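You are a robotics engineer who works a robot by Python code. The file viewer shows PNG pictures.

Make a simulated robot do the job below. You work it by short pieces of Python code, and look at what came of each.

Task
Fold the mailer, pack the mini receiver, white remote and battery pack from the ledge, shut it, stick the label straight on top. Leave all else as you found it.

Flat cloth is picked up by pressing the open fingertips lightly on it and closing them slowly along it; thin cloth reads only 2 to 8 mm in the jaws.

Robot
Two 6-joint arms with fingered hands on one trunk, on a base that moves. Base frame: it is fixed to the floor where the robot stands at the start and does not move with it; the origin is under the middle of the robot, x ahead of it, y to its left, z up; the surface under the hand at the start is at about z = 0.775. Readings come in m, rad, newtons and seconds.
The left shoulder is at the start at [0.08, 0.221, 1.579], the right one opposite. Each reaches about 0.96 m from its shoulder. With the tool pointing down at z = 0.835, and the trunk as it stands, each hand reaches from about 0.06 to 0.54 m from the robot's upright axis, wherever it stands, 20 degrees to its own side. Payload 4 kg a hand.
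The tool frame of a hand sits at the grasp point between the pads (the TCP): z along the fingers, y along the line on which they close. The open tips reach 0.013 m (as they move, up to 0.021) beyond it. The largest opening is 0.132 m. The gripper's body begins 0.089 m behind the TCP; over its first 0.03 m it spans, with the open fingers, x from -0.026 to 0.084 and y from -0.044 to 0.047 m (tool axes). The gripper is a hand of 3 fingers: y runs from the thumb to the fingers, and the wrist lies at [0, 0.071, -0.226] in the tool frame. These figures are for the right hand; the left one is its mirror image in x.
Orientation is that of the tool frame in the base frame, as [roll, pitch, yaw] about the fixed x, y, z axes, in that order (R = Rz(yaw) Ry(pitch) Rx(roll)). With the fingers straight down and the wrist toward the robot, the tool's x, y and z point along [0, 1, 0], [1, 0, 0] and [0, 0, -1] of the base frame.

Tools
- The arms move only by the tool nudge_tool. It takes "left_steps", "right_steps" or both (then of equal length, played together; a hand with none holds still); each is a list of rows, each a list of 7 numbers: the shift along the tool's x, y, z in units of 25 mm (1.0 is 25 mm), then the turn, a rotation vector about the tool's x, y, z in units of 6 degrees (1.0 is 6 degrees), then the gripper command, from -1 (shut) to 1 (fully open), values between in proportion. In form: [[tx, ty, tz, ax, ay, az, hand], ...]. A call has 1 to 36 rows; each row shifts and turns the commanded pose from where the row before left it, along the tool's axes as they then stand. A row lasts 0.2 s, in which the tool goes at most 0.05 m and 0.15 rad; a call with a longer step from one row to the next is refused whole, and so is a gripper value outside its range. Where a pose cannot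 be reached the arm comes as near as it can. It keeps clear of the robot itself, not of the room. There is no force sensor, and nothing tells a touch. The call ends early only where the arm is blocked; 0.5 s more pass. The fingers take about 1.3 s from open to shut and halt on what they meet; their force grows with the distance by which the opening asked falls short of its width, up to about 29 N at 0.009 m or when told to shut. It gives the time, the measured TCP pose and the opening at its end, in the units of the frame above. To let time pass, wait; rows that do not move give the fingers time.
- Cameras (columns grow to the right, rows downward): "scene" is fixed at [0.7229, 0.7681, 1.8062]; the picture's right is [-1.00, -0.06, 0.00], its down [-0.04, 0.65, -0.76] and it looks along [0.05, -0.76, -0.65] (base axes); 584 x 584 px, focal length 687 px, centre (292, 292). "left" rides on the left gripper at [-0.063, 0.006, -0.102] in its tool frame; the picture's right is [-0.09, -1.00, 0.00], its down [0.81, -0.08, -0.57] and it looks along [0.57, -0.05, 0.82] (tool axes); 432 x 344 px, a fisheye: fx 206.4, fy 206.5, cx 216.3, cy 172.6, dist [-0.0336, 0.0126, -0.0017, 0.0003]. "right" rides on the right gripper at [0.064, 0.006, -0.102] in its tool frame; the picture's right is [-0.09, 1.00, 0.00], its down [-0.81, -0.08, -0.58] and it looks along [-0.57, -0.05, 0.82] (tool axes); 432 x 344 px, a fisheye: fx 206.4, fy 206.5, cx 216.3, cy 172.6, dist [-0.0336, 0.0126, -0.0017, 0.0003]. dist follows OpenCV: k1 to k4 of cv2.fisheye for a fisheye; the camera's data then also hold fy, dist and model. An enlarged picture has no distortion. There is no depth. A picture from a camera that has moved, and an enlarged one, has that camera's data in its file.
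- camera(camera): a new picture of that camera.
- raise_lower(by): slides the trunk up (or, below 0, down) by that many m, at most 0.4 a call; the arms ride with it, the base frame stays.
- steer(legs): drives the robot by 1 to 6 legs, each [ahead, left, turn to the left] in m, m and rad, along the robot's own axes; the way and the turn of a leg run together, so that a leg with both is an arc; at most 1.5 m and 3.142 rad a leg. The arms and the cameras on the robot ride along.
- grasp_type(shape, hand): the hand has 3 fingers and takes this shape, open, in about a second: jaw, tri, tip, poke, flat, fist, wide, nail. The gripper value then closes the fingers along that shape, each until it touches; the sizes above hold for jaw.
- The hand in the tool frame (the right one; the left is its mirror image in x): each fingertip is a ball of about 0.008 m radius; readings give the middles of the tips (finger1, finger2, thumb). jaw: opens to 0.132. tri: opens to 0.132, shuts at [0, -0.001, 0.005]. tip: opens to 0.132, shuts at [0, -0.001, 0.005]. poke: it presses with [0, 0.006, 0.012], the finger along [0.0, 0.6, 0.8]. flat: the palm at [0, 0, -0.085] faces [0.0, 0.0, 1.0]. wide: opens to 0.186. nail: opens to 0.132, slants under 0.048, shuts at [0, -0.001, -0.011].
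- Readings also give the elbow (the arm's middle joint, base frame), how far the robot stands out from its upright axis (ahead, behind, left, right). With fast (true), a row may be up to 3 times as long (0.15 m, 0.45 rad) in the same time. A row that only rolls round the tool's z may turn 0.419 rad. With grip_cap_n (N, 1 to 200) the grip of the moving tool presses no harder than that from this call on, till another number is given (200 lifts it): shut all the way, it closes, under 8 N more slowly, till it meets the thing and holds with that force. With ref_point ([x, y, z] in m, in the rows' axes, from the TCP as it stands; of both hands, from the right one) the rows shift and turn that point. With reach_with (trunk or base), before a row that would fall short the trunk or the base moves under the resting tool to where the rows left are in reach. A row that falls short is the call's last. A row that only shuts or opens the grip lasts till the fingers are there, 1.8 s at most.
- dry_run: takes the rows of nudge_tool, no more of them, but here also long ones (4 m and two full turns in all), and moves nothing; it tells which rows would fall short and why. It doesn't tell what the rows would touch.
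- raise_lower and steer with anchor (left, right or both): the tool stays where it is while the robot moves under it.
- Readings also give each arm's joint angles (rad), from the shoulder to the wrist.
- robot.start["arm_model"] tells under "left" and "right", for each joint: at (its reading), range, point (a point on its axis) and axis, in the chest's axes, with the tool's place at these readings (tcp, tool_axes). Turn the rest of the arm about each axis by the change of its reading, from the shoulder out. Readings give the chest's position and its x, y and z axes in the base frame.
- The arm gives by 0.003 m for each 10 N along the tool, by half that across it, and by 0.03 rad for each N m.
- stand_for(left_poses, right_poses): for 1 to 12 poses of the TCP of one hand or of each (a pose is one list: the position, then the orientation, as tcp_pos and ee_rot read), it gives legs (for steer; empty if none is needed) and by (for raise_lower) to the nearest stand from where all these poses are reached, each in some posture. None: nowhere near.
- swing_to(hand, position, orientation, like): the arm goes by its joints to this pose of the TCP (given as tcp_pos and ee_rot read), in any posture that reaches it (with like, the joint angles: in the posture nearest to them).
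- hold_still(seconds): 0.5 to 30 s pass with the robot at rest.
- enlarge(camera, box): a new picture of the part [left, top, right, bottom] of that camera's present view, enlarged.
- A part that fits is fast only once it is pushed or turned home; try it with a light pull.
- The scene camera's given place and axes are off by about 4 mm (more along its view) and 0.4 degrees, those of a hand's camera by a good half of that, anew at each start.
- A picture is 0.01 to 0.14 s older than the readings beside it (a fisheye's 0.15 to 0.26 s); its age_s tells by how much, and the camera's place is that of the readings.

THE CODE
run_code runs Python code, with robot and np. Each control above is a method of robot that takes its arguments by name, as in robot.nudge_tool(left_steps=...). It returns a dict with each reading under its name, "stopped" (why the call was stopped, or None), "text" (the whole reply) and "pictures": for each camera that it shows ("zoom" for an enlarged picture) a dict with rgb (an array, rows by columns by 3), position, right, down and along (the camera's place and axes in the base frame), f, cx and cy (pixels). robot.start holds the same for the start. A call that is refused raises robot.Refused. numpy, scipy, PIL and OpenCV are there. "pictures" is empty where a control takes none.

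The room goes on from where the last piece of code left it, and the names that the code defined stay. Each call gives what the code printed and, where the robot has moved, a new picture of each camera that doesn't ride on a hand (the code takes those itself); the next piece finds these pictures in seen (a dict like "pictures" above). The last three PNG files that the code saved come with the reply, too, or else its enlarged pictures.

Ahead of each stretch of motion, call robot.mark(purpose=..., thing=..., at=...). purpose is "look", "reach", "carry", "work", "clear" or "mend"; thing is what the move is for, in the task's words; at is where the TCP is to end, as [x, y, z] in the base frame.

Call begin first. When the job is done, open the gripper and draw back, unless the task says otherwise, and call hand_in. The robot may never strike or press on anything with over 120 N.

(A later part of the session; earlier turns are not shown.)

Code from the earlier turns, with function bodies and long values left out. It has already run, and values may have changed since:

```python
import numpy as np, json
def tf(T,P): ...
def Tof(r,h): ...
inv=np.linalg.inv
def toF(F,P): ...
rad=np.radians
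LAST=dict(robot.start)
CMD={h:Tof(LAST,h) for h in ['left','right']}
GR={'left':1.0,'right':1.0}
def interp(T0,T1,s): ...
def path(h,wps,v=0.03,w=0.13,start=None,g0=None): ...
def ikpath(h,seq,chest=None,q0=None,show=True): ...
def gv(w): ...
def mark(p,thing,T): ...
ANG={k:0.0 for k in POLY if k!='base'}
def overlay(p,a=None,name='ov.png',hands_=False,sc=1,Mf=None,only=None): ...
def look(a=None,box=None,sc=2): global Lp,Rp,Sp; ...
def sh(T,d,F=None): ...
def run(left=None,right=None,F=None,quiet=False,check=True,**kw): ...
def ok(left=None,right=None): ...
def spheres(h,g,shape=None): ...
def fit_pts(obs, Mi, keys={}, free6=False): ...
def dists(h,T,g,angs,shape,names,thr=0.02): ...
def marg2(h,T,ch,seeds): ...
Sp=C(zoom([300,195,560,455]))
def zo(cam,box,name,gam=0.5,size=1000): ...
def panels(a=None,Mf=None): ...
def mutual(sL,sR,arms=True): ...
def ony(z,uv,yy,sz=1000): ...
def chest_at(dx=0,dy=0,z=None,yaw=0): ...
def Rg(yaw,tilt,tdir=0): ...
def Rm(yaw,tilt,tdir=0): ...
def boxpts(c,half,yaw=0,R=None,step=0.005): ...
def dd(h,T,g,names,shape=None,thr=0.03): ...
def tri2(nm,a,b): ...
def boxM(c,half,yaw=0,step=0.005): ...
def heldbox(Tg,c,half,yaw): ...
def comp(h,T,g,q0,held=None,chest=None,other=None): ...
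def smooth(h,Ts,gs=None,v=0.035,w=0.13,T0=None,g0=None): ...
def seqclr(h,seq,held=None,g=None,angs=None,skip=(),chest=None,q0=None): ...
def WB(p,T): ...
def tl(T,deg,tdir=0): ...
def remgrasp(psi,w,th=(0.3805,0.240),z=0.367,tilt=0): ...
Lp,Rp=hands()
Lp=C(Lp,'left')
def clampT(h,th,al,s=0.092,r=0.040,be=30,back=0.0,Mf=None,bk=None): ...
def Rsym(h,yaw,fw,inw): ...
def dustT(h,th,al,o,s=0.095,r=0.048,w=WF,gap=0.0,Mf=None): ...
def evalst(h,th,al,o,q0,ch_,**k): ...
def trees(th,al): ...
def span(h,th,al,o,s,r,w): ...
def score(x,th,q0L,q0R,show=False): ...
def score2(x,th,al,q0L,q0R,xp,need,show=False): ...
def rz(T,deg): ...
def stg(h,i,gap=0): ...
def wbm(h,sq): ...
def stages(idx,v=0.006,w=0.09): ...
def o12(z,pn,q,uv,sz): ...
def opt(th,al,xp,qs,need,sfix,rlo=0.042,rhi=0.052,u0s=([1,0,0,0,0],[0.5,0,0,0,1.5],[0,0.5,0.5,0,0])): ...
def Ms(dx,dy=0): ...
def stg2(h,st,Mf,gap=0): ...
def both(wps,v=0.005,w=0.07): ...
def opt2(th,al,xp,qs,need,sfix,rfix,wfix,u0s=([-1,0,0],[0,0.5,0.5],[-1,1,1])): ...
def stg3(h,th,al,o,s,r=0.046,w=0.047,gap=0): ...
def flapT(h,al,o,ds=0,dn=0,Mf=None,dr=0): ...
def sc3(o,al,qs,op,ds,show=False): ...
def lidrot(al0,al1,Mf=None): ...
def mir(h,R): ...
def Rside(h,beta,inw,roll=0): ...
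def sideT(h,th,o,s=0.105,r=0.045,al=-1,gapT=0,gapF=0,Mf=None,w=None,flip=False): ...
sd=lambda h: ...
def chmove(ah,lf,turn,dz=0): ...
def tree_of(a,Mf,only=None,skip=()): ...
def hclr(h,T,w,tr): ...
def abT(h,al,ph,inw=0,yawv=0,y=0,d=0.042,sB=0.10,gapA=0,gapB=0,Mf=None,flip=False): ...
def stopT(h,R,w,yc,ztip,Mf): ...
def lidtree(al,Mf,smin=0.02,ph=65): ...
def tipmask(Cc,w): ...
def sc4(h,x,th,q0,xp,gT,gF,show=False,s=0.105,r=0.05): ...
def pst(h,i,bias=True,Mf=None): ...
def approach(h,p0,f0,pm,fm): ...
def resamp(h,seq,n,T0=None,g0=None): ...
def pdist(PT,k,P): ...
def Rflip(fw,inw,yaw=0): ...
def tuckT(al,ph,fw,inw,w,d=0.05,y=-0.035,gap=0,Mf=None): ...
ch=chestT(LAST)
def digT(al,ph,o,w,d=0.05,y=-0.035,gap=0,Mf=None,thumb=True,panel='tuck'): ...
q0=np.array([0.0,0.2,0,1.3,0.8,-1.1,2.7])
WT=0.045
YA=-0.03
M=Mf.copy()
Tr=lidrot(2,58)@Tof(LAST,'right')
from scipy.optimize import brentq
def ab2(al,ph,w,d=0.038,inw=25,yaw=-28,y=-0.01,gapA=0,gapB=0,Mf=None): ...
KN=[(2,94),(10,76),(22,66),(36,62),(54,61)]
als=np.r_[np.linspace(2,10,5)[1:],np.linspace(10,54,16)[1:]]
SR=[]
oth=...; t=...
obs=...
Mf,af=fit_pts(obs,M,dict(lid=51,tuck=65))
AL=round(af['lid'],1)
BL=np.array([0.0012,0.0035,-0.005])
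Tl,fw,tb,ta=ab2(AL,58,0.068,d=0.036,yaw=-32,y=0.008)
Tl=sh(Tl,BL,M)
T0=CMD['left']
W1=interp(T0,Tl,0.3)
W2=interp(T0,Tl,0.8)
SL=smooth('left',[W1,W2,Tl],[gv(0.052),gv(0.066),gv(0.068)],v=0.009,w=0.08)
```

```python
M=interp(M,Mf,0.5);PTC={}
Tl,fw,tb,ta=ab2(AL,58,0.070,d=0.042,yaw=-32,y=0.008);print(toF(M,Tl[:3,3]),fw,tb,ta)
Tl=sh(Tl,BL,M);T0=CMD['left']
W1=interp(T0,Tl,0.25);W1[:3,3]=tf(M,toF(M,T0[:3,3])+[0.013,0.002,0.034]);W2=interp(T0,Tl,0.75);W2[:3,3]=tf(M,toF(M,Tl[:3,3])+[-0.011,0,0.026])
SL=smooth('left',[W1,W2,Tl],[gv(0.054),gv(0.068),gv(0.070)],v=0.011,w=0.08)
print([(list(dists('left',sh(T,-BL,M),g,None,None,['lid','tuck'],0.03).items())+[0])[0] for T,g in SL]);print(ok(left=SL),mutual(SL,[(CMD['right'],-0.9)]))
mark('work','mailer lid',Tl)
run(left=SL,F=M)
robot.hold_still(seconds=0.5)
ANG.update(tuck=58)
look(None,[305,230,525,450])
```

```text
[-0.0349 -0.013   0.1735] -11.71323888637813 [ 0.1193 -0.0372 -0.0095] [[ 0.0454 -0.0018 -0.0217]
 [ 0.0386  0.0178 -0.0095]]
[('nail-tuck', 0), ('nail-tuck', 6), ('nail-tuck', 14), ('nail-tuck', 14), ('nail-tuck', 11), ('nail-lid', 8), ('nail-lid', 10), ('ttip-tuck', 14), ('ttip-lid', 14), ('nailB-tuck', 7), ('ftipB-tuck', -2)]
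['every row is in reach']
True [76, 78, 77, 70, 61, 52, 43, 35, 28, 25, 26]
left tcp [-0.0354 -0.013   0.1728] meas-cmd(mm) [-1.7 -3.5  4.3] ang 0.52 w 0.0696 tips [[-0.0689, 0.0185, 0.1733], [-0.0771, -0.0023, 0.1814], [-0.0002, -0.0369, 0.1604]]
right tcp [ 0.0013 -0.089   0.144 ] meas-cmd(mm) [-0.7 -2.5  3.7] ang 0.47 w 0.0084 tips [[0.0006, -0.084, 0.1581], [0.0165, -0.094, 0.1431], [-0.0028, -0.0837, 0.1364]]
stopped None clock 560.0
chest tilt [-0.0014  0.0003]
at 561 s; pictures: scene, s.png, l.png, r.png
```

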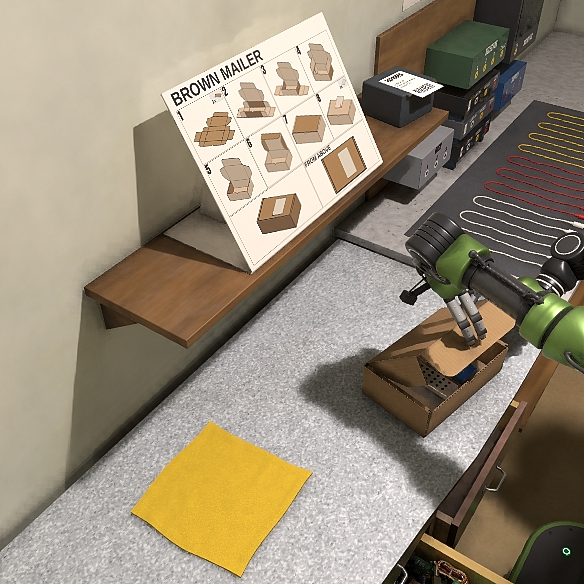

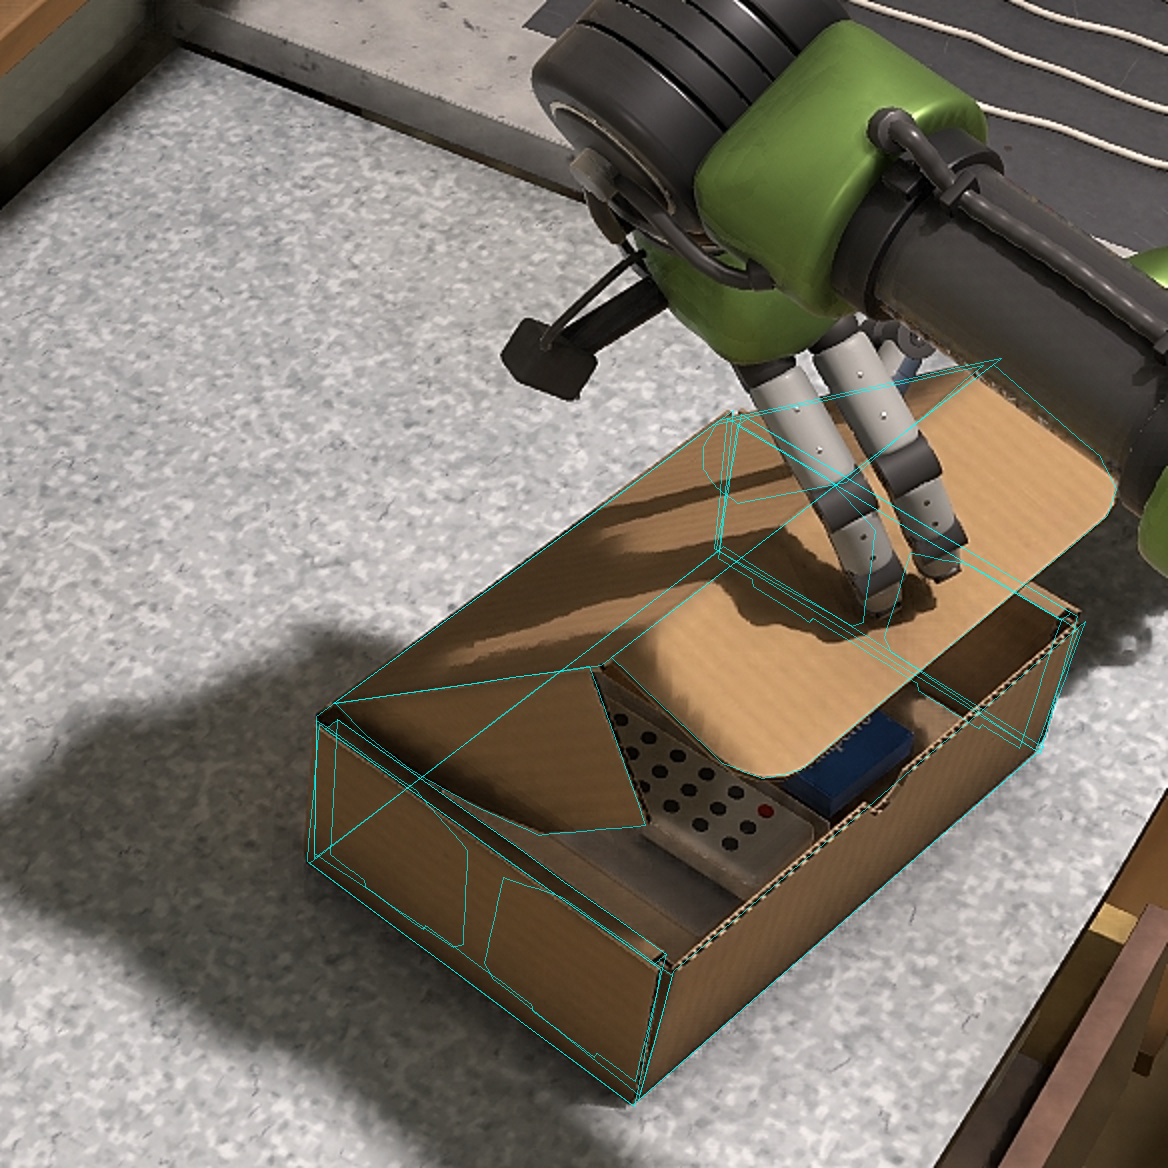

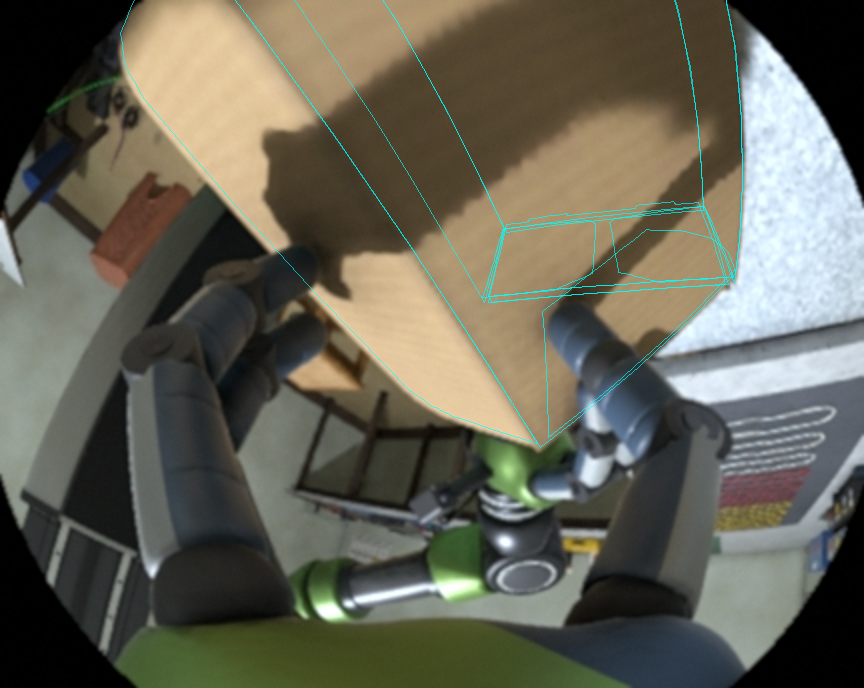

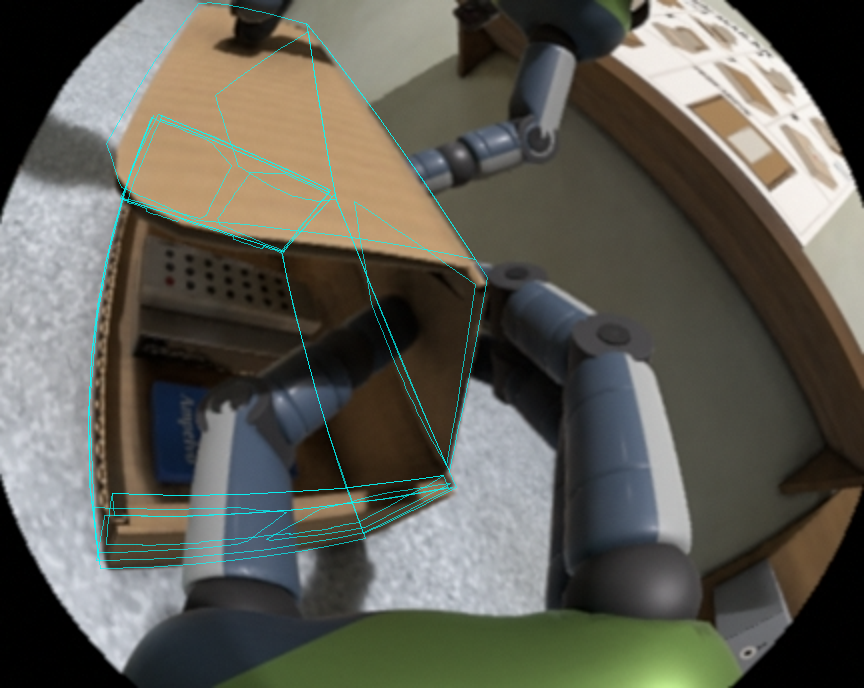

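```python
LS=[(58,64,0.068,0.041,-31),(62,80,0.062,0.040,-28),(63,99,0.056,0.038,-28),(72,99,0.056,0.037,-28),(79,96,0.056,0.036,-28)]
LP=[ab2(a,p,w,d=d,yaw=yw,y=0.008) for a,p,w,d,yw in LS]
for s_,l in zip(LS,LP): print(s_,toF(M,l[0][:3,3]),round(l[1]),l[2].round(3),l[3][1].round(3))
def stop2(R,w,yth,ztip,gap=0.002):
    Cc,Rr=spheres('right',gv(w));P=Cc@R.T;z0=ztip-(P[:,2]-Rr).min();P=P+[0,0,z0]
    xw=0.078+P[:,2]*np.tan(rad(4));dz=np.maximum(P[:,2]-0.073,0);need=np.where(dz<Rr,np.minimum(xw,0.0831)+np.sqrt(np.maximum(Rr**2-dz**2,0))-P[:,0],-9)
    th=Cc[:,1]<0;i=np.where(th,need,-9).argmax();k=np.where(~th,need,-9).argmax();T=np.eye(4);T[:3,:3]=R;T[:3,3]=[need.max()+gap,yth-P[i,1],z0]
    return M@T,need[i]-need[k],P[k,1]-P[i,1]+yth
trL=lidtree(58,M)
for yaw in (90,97,104):
  for fw in (0,8):
    for inw in (0,12):
      T,df,yf=stop2(Rsym('right',yaw,fw,inw),0.07,0.015,0.035);m,j,q=marg2('right',T,ch,[np.array([0.1,-0.1,0,1.2,1.0,-1.2,1.3])])
      print(yaw,fw,inw,toF(M,T[:3,3]),'thumb lead %.4f yf %.3f'%(df,yf),'lid %.3f'%hclr('right',T,0.07,trL),'m %.2f(%d)'%(m,j),mutual([(l[0],gv(s_[2])) for s_,l in zip(LS,LP)][:3],[(T,gv(0.07))]),mutual([(CMD['left'],GR['left'])],[(T,gv(0.07))]))
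```

```text
(58, 64, 0.068, 0.041, -31) [-0.0456 -0.0119  0.1575] -4 [ 0.12  -0.036 -0.009] [ 0.039  0.017 -0.01 ]
(62, 80, 0.062, 0.04, -28) [-0.0496 -0.008   0.1429] 7 [ 0.119 -0.029 -0.009] [ 0.04   0.017 -0.009]
(63, 99, 0.056, 0.038, -28) [-0.0457 -0.0058  0.1348] 16 [ 0.117 -0.025 -0.009] [ 0.04   0.017 -0.009]
(72, 99, 0.056, 0.037, -28) [-0.0526 -0.005   0.1142] 22 [ 0.115 -0.024 -0.009] [ 0.04   0.017 -0.009]
(79, 96, 0.056, 0.036, -28) [-0.0572 -0.0043  0.0986] 26 [ 0.115 -0.023 -0.009] [ 0.039  0.017 -0.009]
90 0 0 [ 0.1064 -0.0392  0.0499] thumb lead -0.0119 yf -0.089 lid 0.022 m 0.34(4) [24, 37, 43] [9]
90 0 12 [ 0.1064 -0.03    0.0599] thumb lead -0.0134 yf -0.083 lid 0.021 m 0.39(4) [30, 46, 53] [17]
90 8 0 [ 0.1092 -0.0392  0.0521] thumb lead -0.0118 yf -0.089 lid 0.019 m 0.57(4) [11, 24, 30] [0]
90 8 12 [ 0.1082 -0.03    0.062 ] thumb lead -0.0136 yf -0.086 lid 0.019 m 0.59(4) [18, 34, 41] [9]
97 0 0 [ 0.1124 -0.0388  0.0499] thumb lead -0.0245 yf -0.086 lid 0.021 m 0.36(4) [29, 42, 47] [14]
97 0 12 [ 0.1124 -0.0297  0.0602] thumb lead -0.0251 yf -0.081 lid 0.021 m 0.41(4) [33, 49, 55] [18]
97 8 0 [ 0.1153 -0.0361  0.0529] thumb lead -0.0248 yf -0.086 lid 0.018 m 0.57(4) [15, 27, 32] [2]
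97 8 12 [ 0.1144 -0.0297  0.0623] thumb lead -0.0254 yf -0.084 lid 0.018 m 0.59(4) [20, 35, 42] [7]
104 0 0 [ 0.1181 -0.035   0.0499] thumb lead -0.0364 yf -0.080 lid 0.020 m 0.37(4) [35, 46, 51] [20]
104 0 12 [ 0.1181 -0.0281  0.0604] thumb lead -0.0363 yf -0.077 lid 0.020 m 0.43(4) [37, 52, 58] [21]
104 8 0 [ 0.1212 -0.035   0.0537] thumb lead -0.0367 yf -0.082 lid 0.017 m 0.57(4) [21, 32, 37] [7]
104 8 12 [ 0.1203 -0.0287  0.0625] thumb lead -0.0370 yf -0.080 lid 0.017 m 0.60(4) [22, 38, 44] [8]
at 561 s; pictures: none, as the robot has not moved
```

```python
BR=np.array([0.0005,0.0025,-0.0035])
Tc,df,yf=stop2(Rsym('right',82.5,0,10),0.07,0.018,0.035);print(df,yf,toF(M,Tc[:3,3]));Tc=sh(Tc,BR,M)
T0=CMD['right'];zt=T0[:3,2]
W1=T0.copy();W1[:3,3]-=zt*0.02;W2=interp(T0,Tc,0.08);W2[:3,3]=T0[:3,3]-zt*0.06
W3=interp(T0,Tc,0.45);W3[:3,3]=tf(M,[0.07,-0.175,0.16]);W4=interp(T0,Tc,0.88);W4[:3,3]=tf(M,[0.13,-0.09,0.10]);W5=sh(Tc,[0.014,-0.006,0.006],M)
SR=[(T0,gv(0.024))]+smooth('right',[W1,W2,W3,W4,W5,Tc],[gv(0.028),gv(0.036),gv(0.055),gv(0.07),gv(0.07),gv(0.07)],v=0.02,w=0.11,g0=gv(0.024))
L0=ab2(60,67,0.067,d=0.041,yaw=-30,y=0.008)[0]
n=len(SR);SLm=smooth('left',[sh(L0,BL,M)],[gv(0.067)],v=0.004,w=0.04);SL=[(CMD['left'],GR['left'])]*6+SLm;print(n,len(SL))
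ANG.update(dustR=96)
seqclr('right',[(sh(T,-BR,M),g) for T,g in SR],skip=('dustR',));print([(list(dists('right',sh(T,-BR,M),g,None,None,['dustR'],0.03).items())+[0])[0] for T,g in SR[:8]])
print(ok(left=SL,right=SR),mutual(SL,SR))
```

```text
-0.000465850703268364 -0.08126995711217427 [ 0.0998 -0.0278  0.0586]
25 13
right 25 rows; max err 0.0000 margins [1.55 0.9  0.31 1.72 0.51 1.68] maxstep 0.15 q_end [-0.16  0.53  0.    0.58  0.99 -1.09  1.32]
['lid 9', 'lid 4', 'lid 3', 'lid 16', 'lid 26', 'lid 33', 'lid 26', 'lid 24', 'lid 29', 'lid 37', 'lid 41', 'lid 38', 'lid 34', 'lid 34', 'lid 37', 'lid 38', 'lid 39', 'lid 39', 'lid 38', 'back 37', 'back 36', 'lid 32', 'back 26', 'back 19', 'back 3']
[('t2-dustR', -9), ('t2-dustR', -8), ('ttip-dustR', -4), ('nail-dustR', 6), ('nail-dustR', 11), ('nail-dustR', 16), ('nail-dustR', 22), ('nail-dustR', 27)]
['every row is in reach']
True [29, 45, 63, 81, 83, 83, 85, 90, 97, 105, 108, 105, 97, 85, 74, 64, 57, 56, 60, 69, 73, 67, 59, 46, 29]
at 561 s; pictures: scene
```

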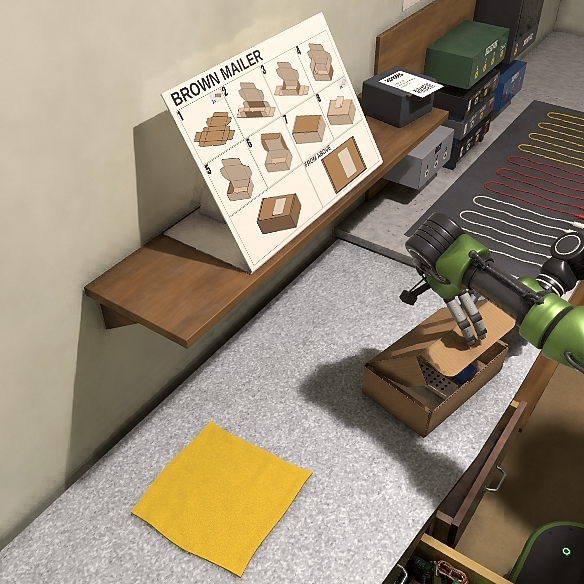

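```python
nin=panels()['lid'][:3,2]
W1[:3,3]+=nin*0.005;W2[:3,3]+=nin*0.006
SR=[(T0,gv(0.024))]+smooth('right',[W1,W2,W3,W4,W5,Tc],[gv(0.028),gv(0.036),gv(0.055),gv(0.07),gv(0.07),gv(0.07)],v=0.02,w=0.11,g0=gv(0.024))
seqclr('right',[(sh(T,-BR,M),g) for T,g in SR[:6]],skip=('dustR',))
mark('reach','mailer back wall',Tc)
run(left=SL,right=SR,F=M,grip_cap_n=25)
robot.hold_still(seconds=0.5)
ANG.update(lid=60,tuck=67)
look(None,[305,230,525,450])
```

```text
right 6 rows; max err 0.0000 margins [1.55 0.89 1.01 1.72 0.6  1.91] maxstep 0.15 q_end [ 0.32 -0.26  0.    1.46  1.03 -1.4  -0.69]
['lid 9', 'lid 0', 'lid -1', 'lid 12', 'lid 22', 'lid 35']
left tcp [-0.0495 -0.011   0.1501] meas-cmd(mm) [-2.4 -3.5  3.3] ang 0.67 w 0.0671 tips [[-0.0805, 0.0183, 0.141], [-0.0923, -0.001, 0.1508], [-0.0133, -0.0341, 0.1452]]
right tcp [ 0.1006 -0.0262  0.057 ] meas-cmd(mm) [ 0.3 -0.9  1.9] ang 0.28 w 0.07 tips [[0.1177, -0.066, 0.0448], [0.094, -0.0688, 0.044], [0.0953, 0.0173, 0.0613]]
stopped None clock 567.0
chest tilt [-0.0021 -0.0001]
at 568 s; pictures: scene, s.png, l.png, r.png
```

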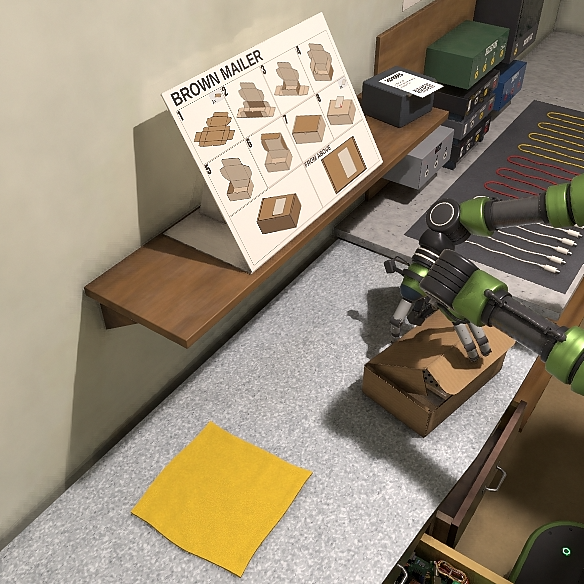

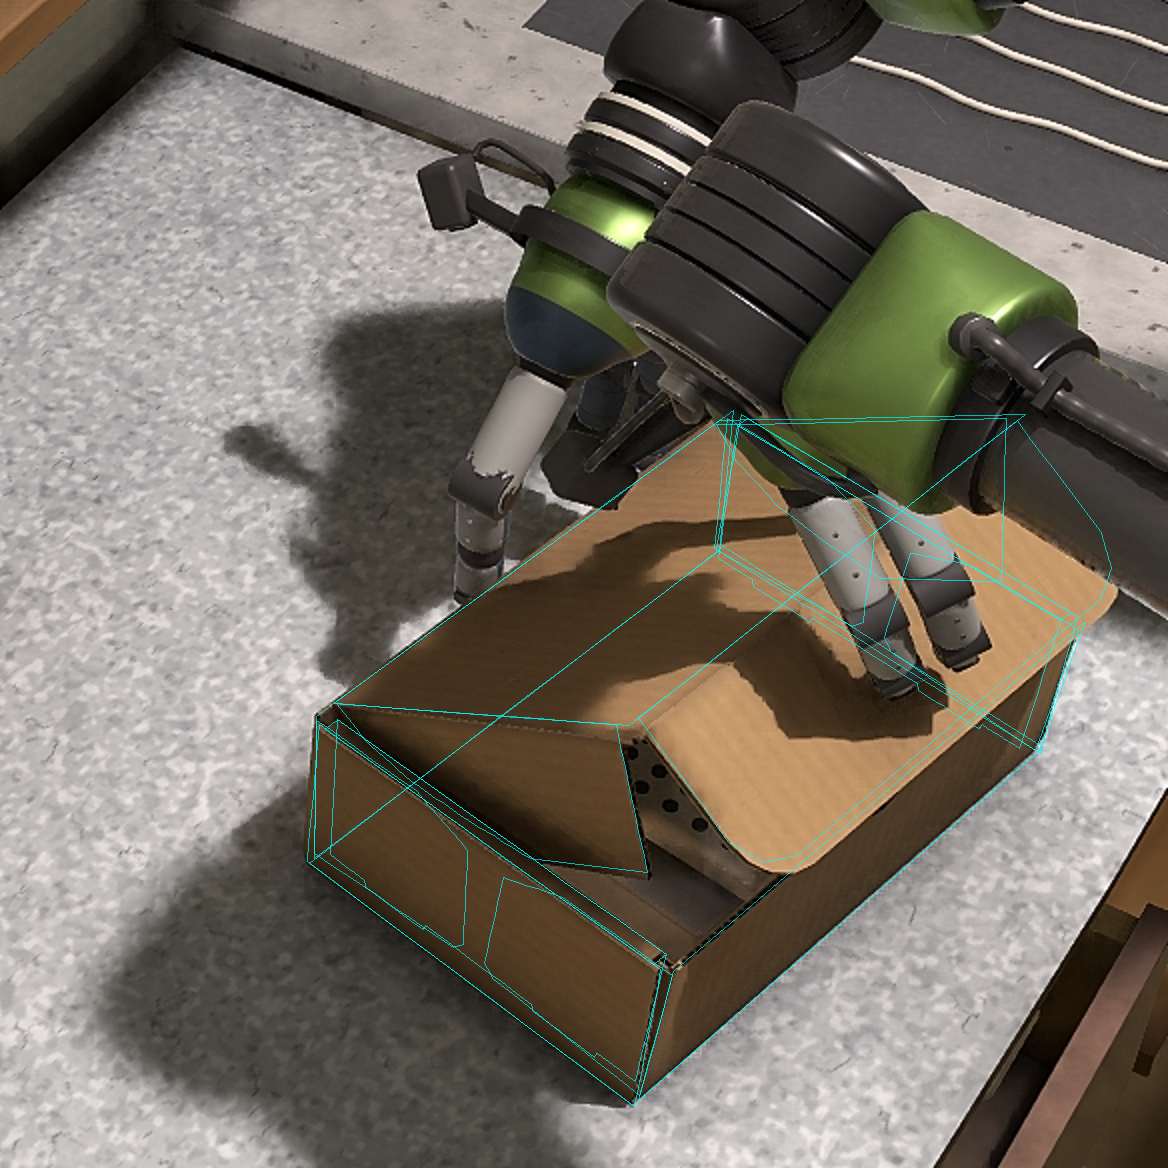

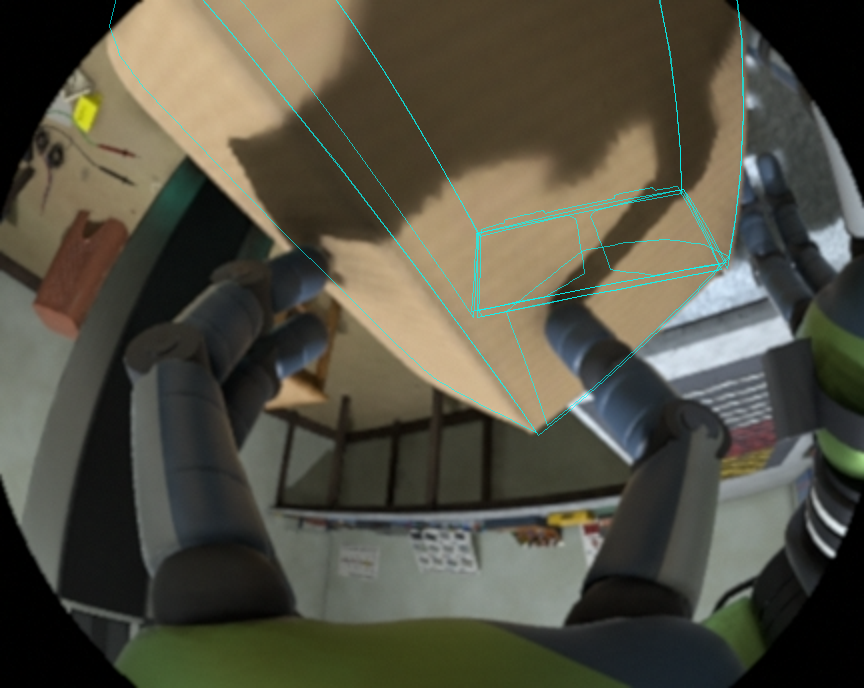

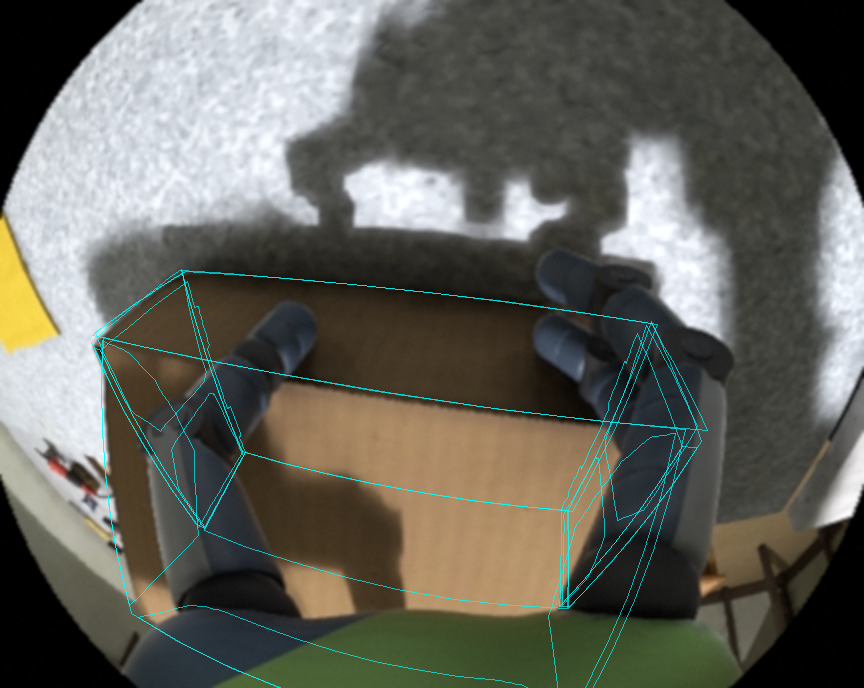

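```python
BL=np.array([0.0022,0.0035,-0.0033])
Mq=sh(M,[0.002,0,0],M)
LS=[(61,80,0.063,0.041,-29),(62,97,0.057,0.039,-28)]
LP=[ab2(a,p,w,d=d,yaw=yw,y=0.008,Mf=Mq) for a,p,w,d,yw in LS]
SL=smooth('left',[sh(l[0],BL,M) for l in LP],[gv(s_[2]) for s_ in LS],v=0.004,w=0.04);print(len(SL),ok(left=SL),mutual(SL,[(CMD['right'],GR['right'])]))
mark('work','mailer tuck flap',SL[-1][0])
run(left=SL,F=M)
robot.hold_still(seconds=0.5)
ANG.update(lid=62,tuck=97)
look(None,[305,230,525,450])
```

```text
['every row is in reach']
7 True [31, 33, 35, 37, 40, 42, 44]
left tcp [-0.0434 -0.0069  0.1384] meas-cmd(mm) [-1.8 -4.3  4.2] ang 0.69 w 0.0583 tips [[-0.0699, 0.0183, 0.1182], [-0.0809, -0.0022, 0.1299], [-0.0112, -0.0256, 0.1438]]
right tcp [ 0.1009 -0.0263  0.0567] meas-cmd(mm) [ 0.6 -1.   1.6] ang 0.27 w 0.0688 tips [[0.1181, -0.066, 0.0445], [0.0944, -0.0689, 0.0437], [0.0957, 0.0172, 0.061]]
stopped None clock 569.5
chest tilt [-0.0021 -0.0002]
at 570 s; pictures: scene, s.png, l.png, r.png
```

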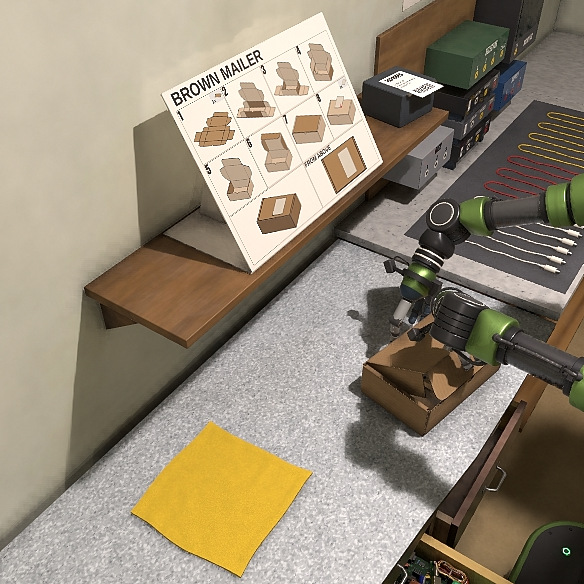

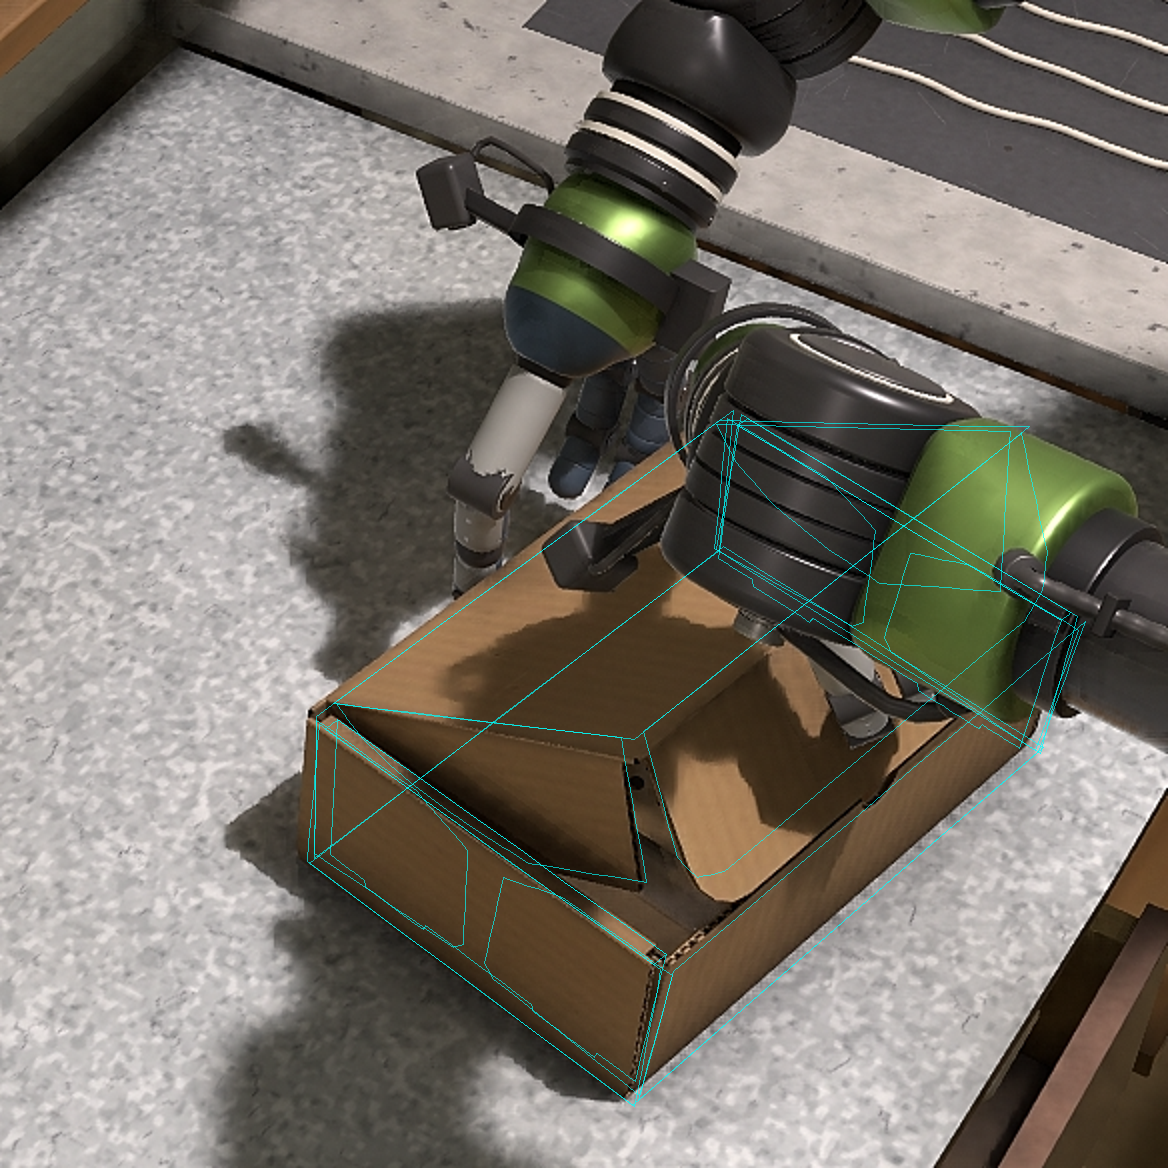

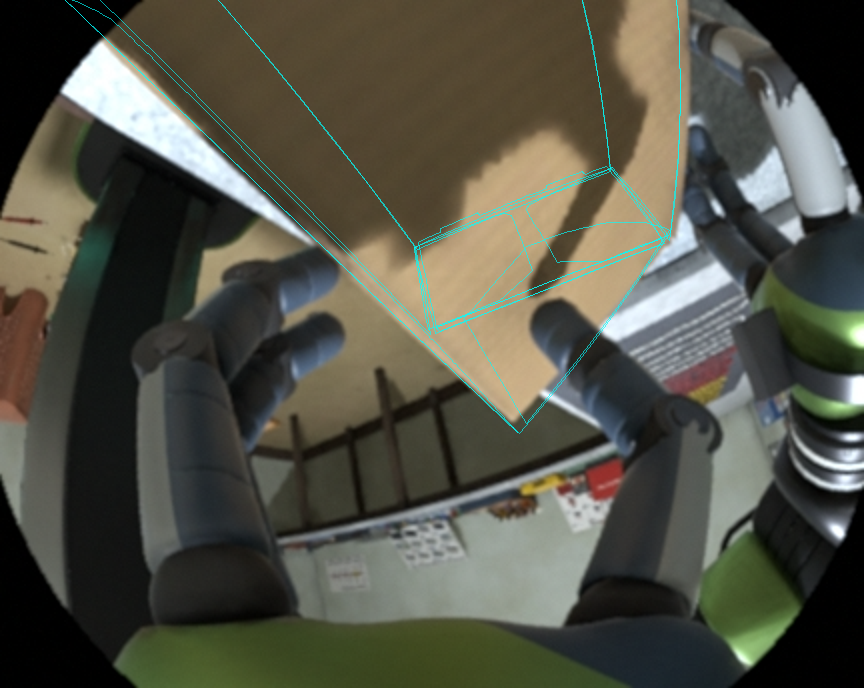

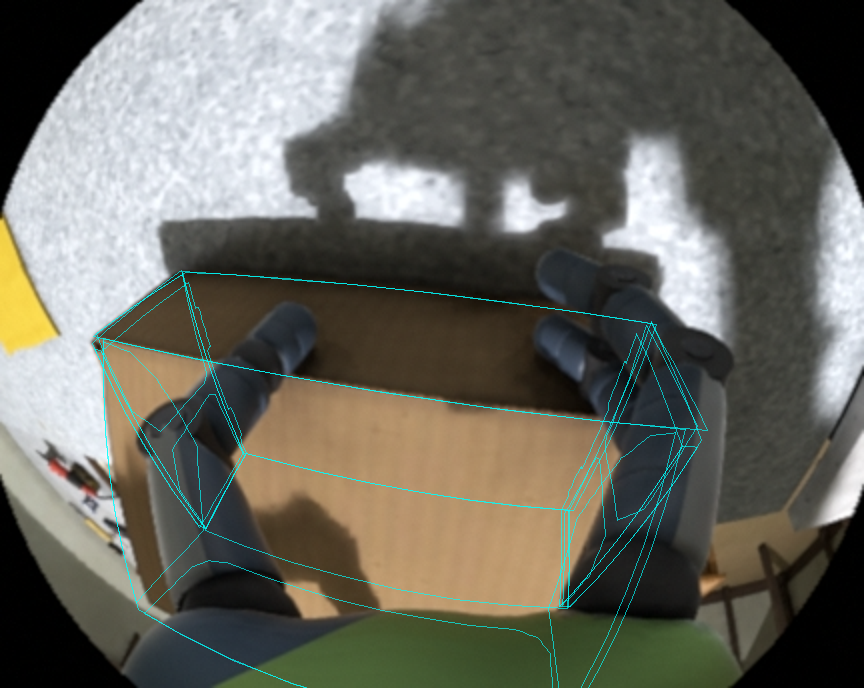

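```python
z=zo('scene',[410,360,480,430],'a.png',0.6,1100)
obs=[(Sp,'base',(-0.0775,0.1245,-0.0015),(626/2,1098/2)),(Sp,'front',(-0.1495,0.1215),(666/2,964/2)),(Sp,'lid',(0.2985,0.1125),(636/2,758/2)),
(Sp,'base',(0.0775,0.1245,-0.0015),(300/2,855/2)),(Sp,'dustL',(0.27,0.1765),(641/2,888/2)),(Sp,'tuck',(0.3655,0.088),(738/2,900/2)),(Sp,'tuck',(0.348,0.1075),(692/2,878/2)),(Lp,'lid',(0.2985,-0.109),(516/2,421/2)),(Sp,'back',(0.1495,0.1215),(315/2,712/2))]
Mf,af=fit_pts(obs,M,dict(lid=65,tuck=88));print(np.round(inv(M)@Mf,4))
PT=panels(af,Mf);tp=tf(Tof(LAST,'left'),LAST['left_fingertips']);print(tf(inv(PT['tuck']),tp[:2])-[0.2985,0,0],tf(inv(PT['lid']),tp[2])-[0.1495,0,0])
print('tuck tip',toF(Mf,tf(PT['tuck'],[0.3655,0,0])),'wall top',toF(Mf,tf(PT['front'],[-0.1495,0,0])))
overlay(z,af,'b.png',sc=2,Mf=Mf)
```

```text
res [[1.0, 1.7], [-1.2, -1.5], [0.4, 0.6], [0.5, 1.3], [-0.2, 0.3], [1.8, -5.0], [-1.4, -1.2], [-2.0, -2.0], [-0.7, -0.3]] (array([-0.0317, -0.1262,  0.002 ]), np.float64(-12.4)) [-0.  0. -0.] {'lid': np.float64(65.5), 'tuck': np.float64(86.2)}
[[ 1.     -0.0021  0.      0.004 ]
 [ 0.0021  1.      0.     -0.001 ]
 [ 0.      0.      1.      0.    ]
 [ 0.      0.      0.      1.    ]]
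[[ 0.0349  0.0194 -0.007 ]
 [ 0.0309 -0.001  -0.0226]] [ 0.119  -0.0246 -0.0162]
tuck tip [-0.0852 -0.      0.0873] wall top [-0.0807  0.      0.0729]
at 570 s; pictures: a.png, b.png
```

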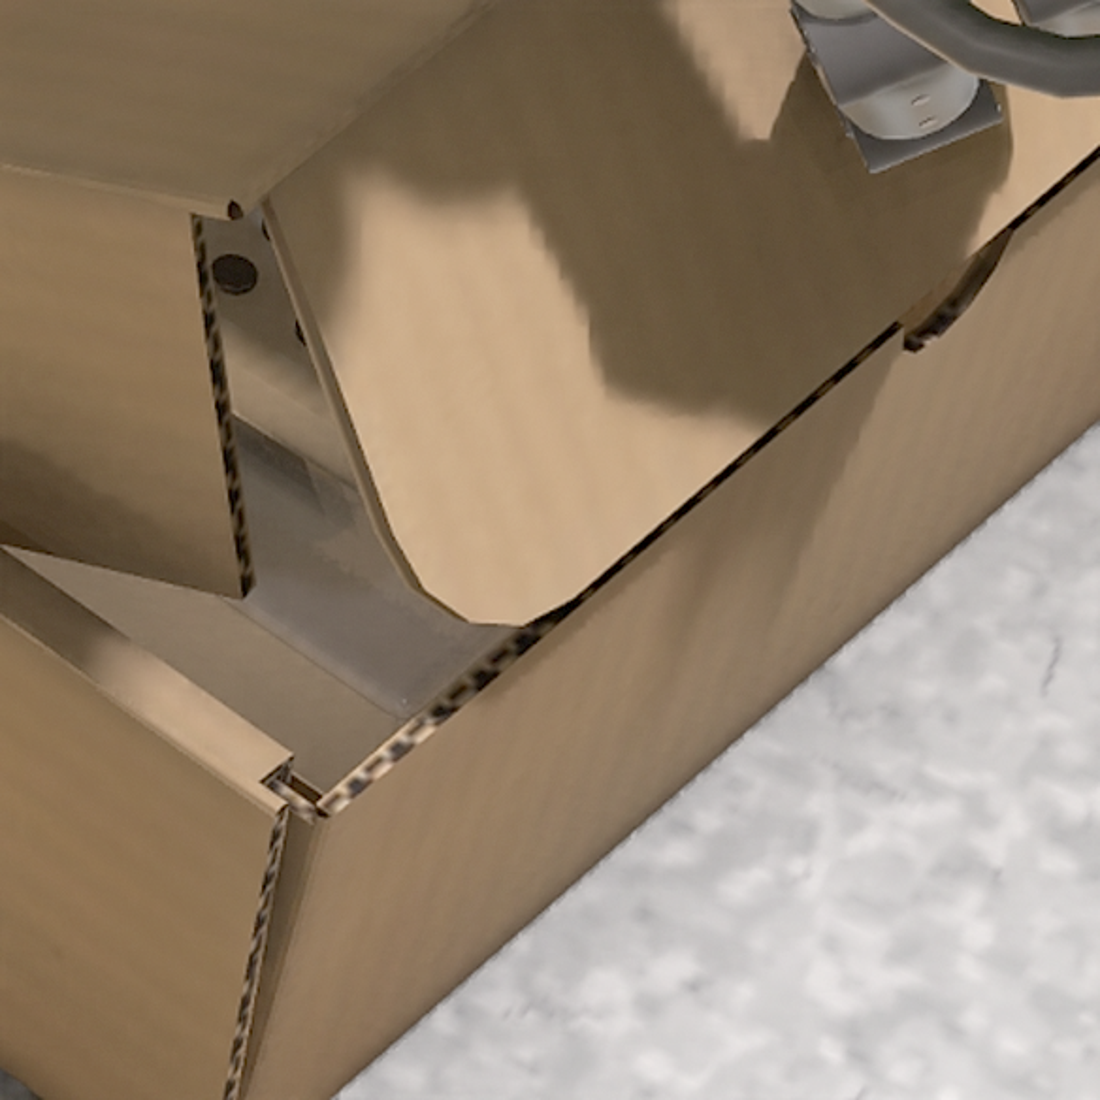

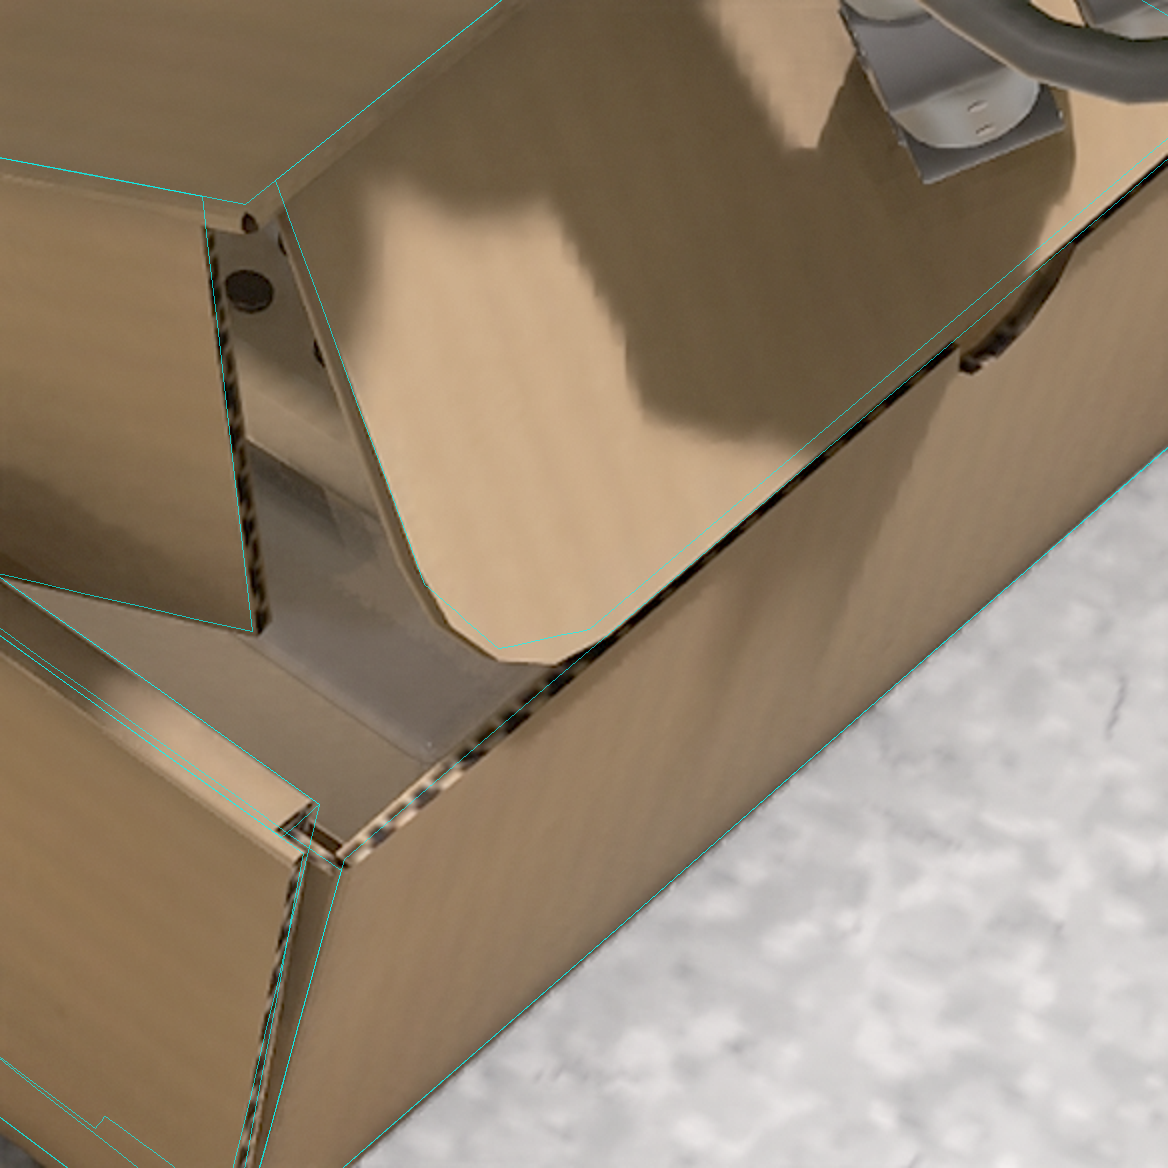

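```python
M=Mf.copy();PTC={}
FTL=np.array(LAST['left_fingertips'][0]);pl=tf(inv(PT['tuck']),tp[0])
def fingT(al,ph,d,fw,inw=25,yaw=-28):
    p=tf(panels({'lid':al,'tuck':ph})['tuck'],[0.2985+d,pl[1],pl[2]]);T=np.eye(4);T[:3,:3]=M[:3,:3]@Rflip(fw,inw,yaw);T[:3,3]=p-T[:3,:3]@FTL;return T
fw0=LP[-1][1];Tn=fingT(af['lid'],af['tuck'],pl[0]-0.2985,fw0);off=CMD['left'][:3,3]-Tn[:3,3];print(fw0,M[:3,:3].T@off)
def fT(*a): T=fingT(*a);T[:3,3]+=off;return T
T1=fT(65,99,0.035,fw0-1);print(toF(M,CMD['left'][:3,3]),toF(M,T1[:3,3]))
SL=path('left',[(T1,None)],v=0.003)
mark('work','mailer tuck flap',T1)
run(left=SL,F=M)
robot.hold_still(seconds=0.5)
ANG.update(lid=65,tuck=99)
look(None,[305,230,525,450]);z=zo('scene',[410,360,480,430],'a.png',0.6,1100);overlay(z,None,'b.png',sc=1)
```

```text
14.844944139808854 [ 0.002   0.0041 -0.0046]
[-0.0457 -0.0016  0.1342] [-0.0387 -0.0017  0.1299]
left tcp [-0.0429 -0.0047  0.1344] meas-cmd(mm) [-4.2 -3.   4.5] ang 0.55 w 0.0572 tips [[-0.0689, 0.0198, 0.1163], [-0.0805, 0.0001, 0.1264], [-0.0103, -0.0249, 0.1388]]
right tcp [ 0.0972 -0.0265  0.0583] meas-cmd(mm) [ 0.9 -1.9  3.2] ang 0.31 w 0.0687 tips [[0.1142, -0.0662, 0.0461], [0.0904, -0.069, 0.0453], [0.0921, 0.0171, 0.0626]]
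stopped None clock 571.3
chest tilt [-0.0021 -0.0001]
at 572 s; pictures: scene, r.png, a.png, b.png
```

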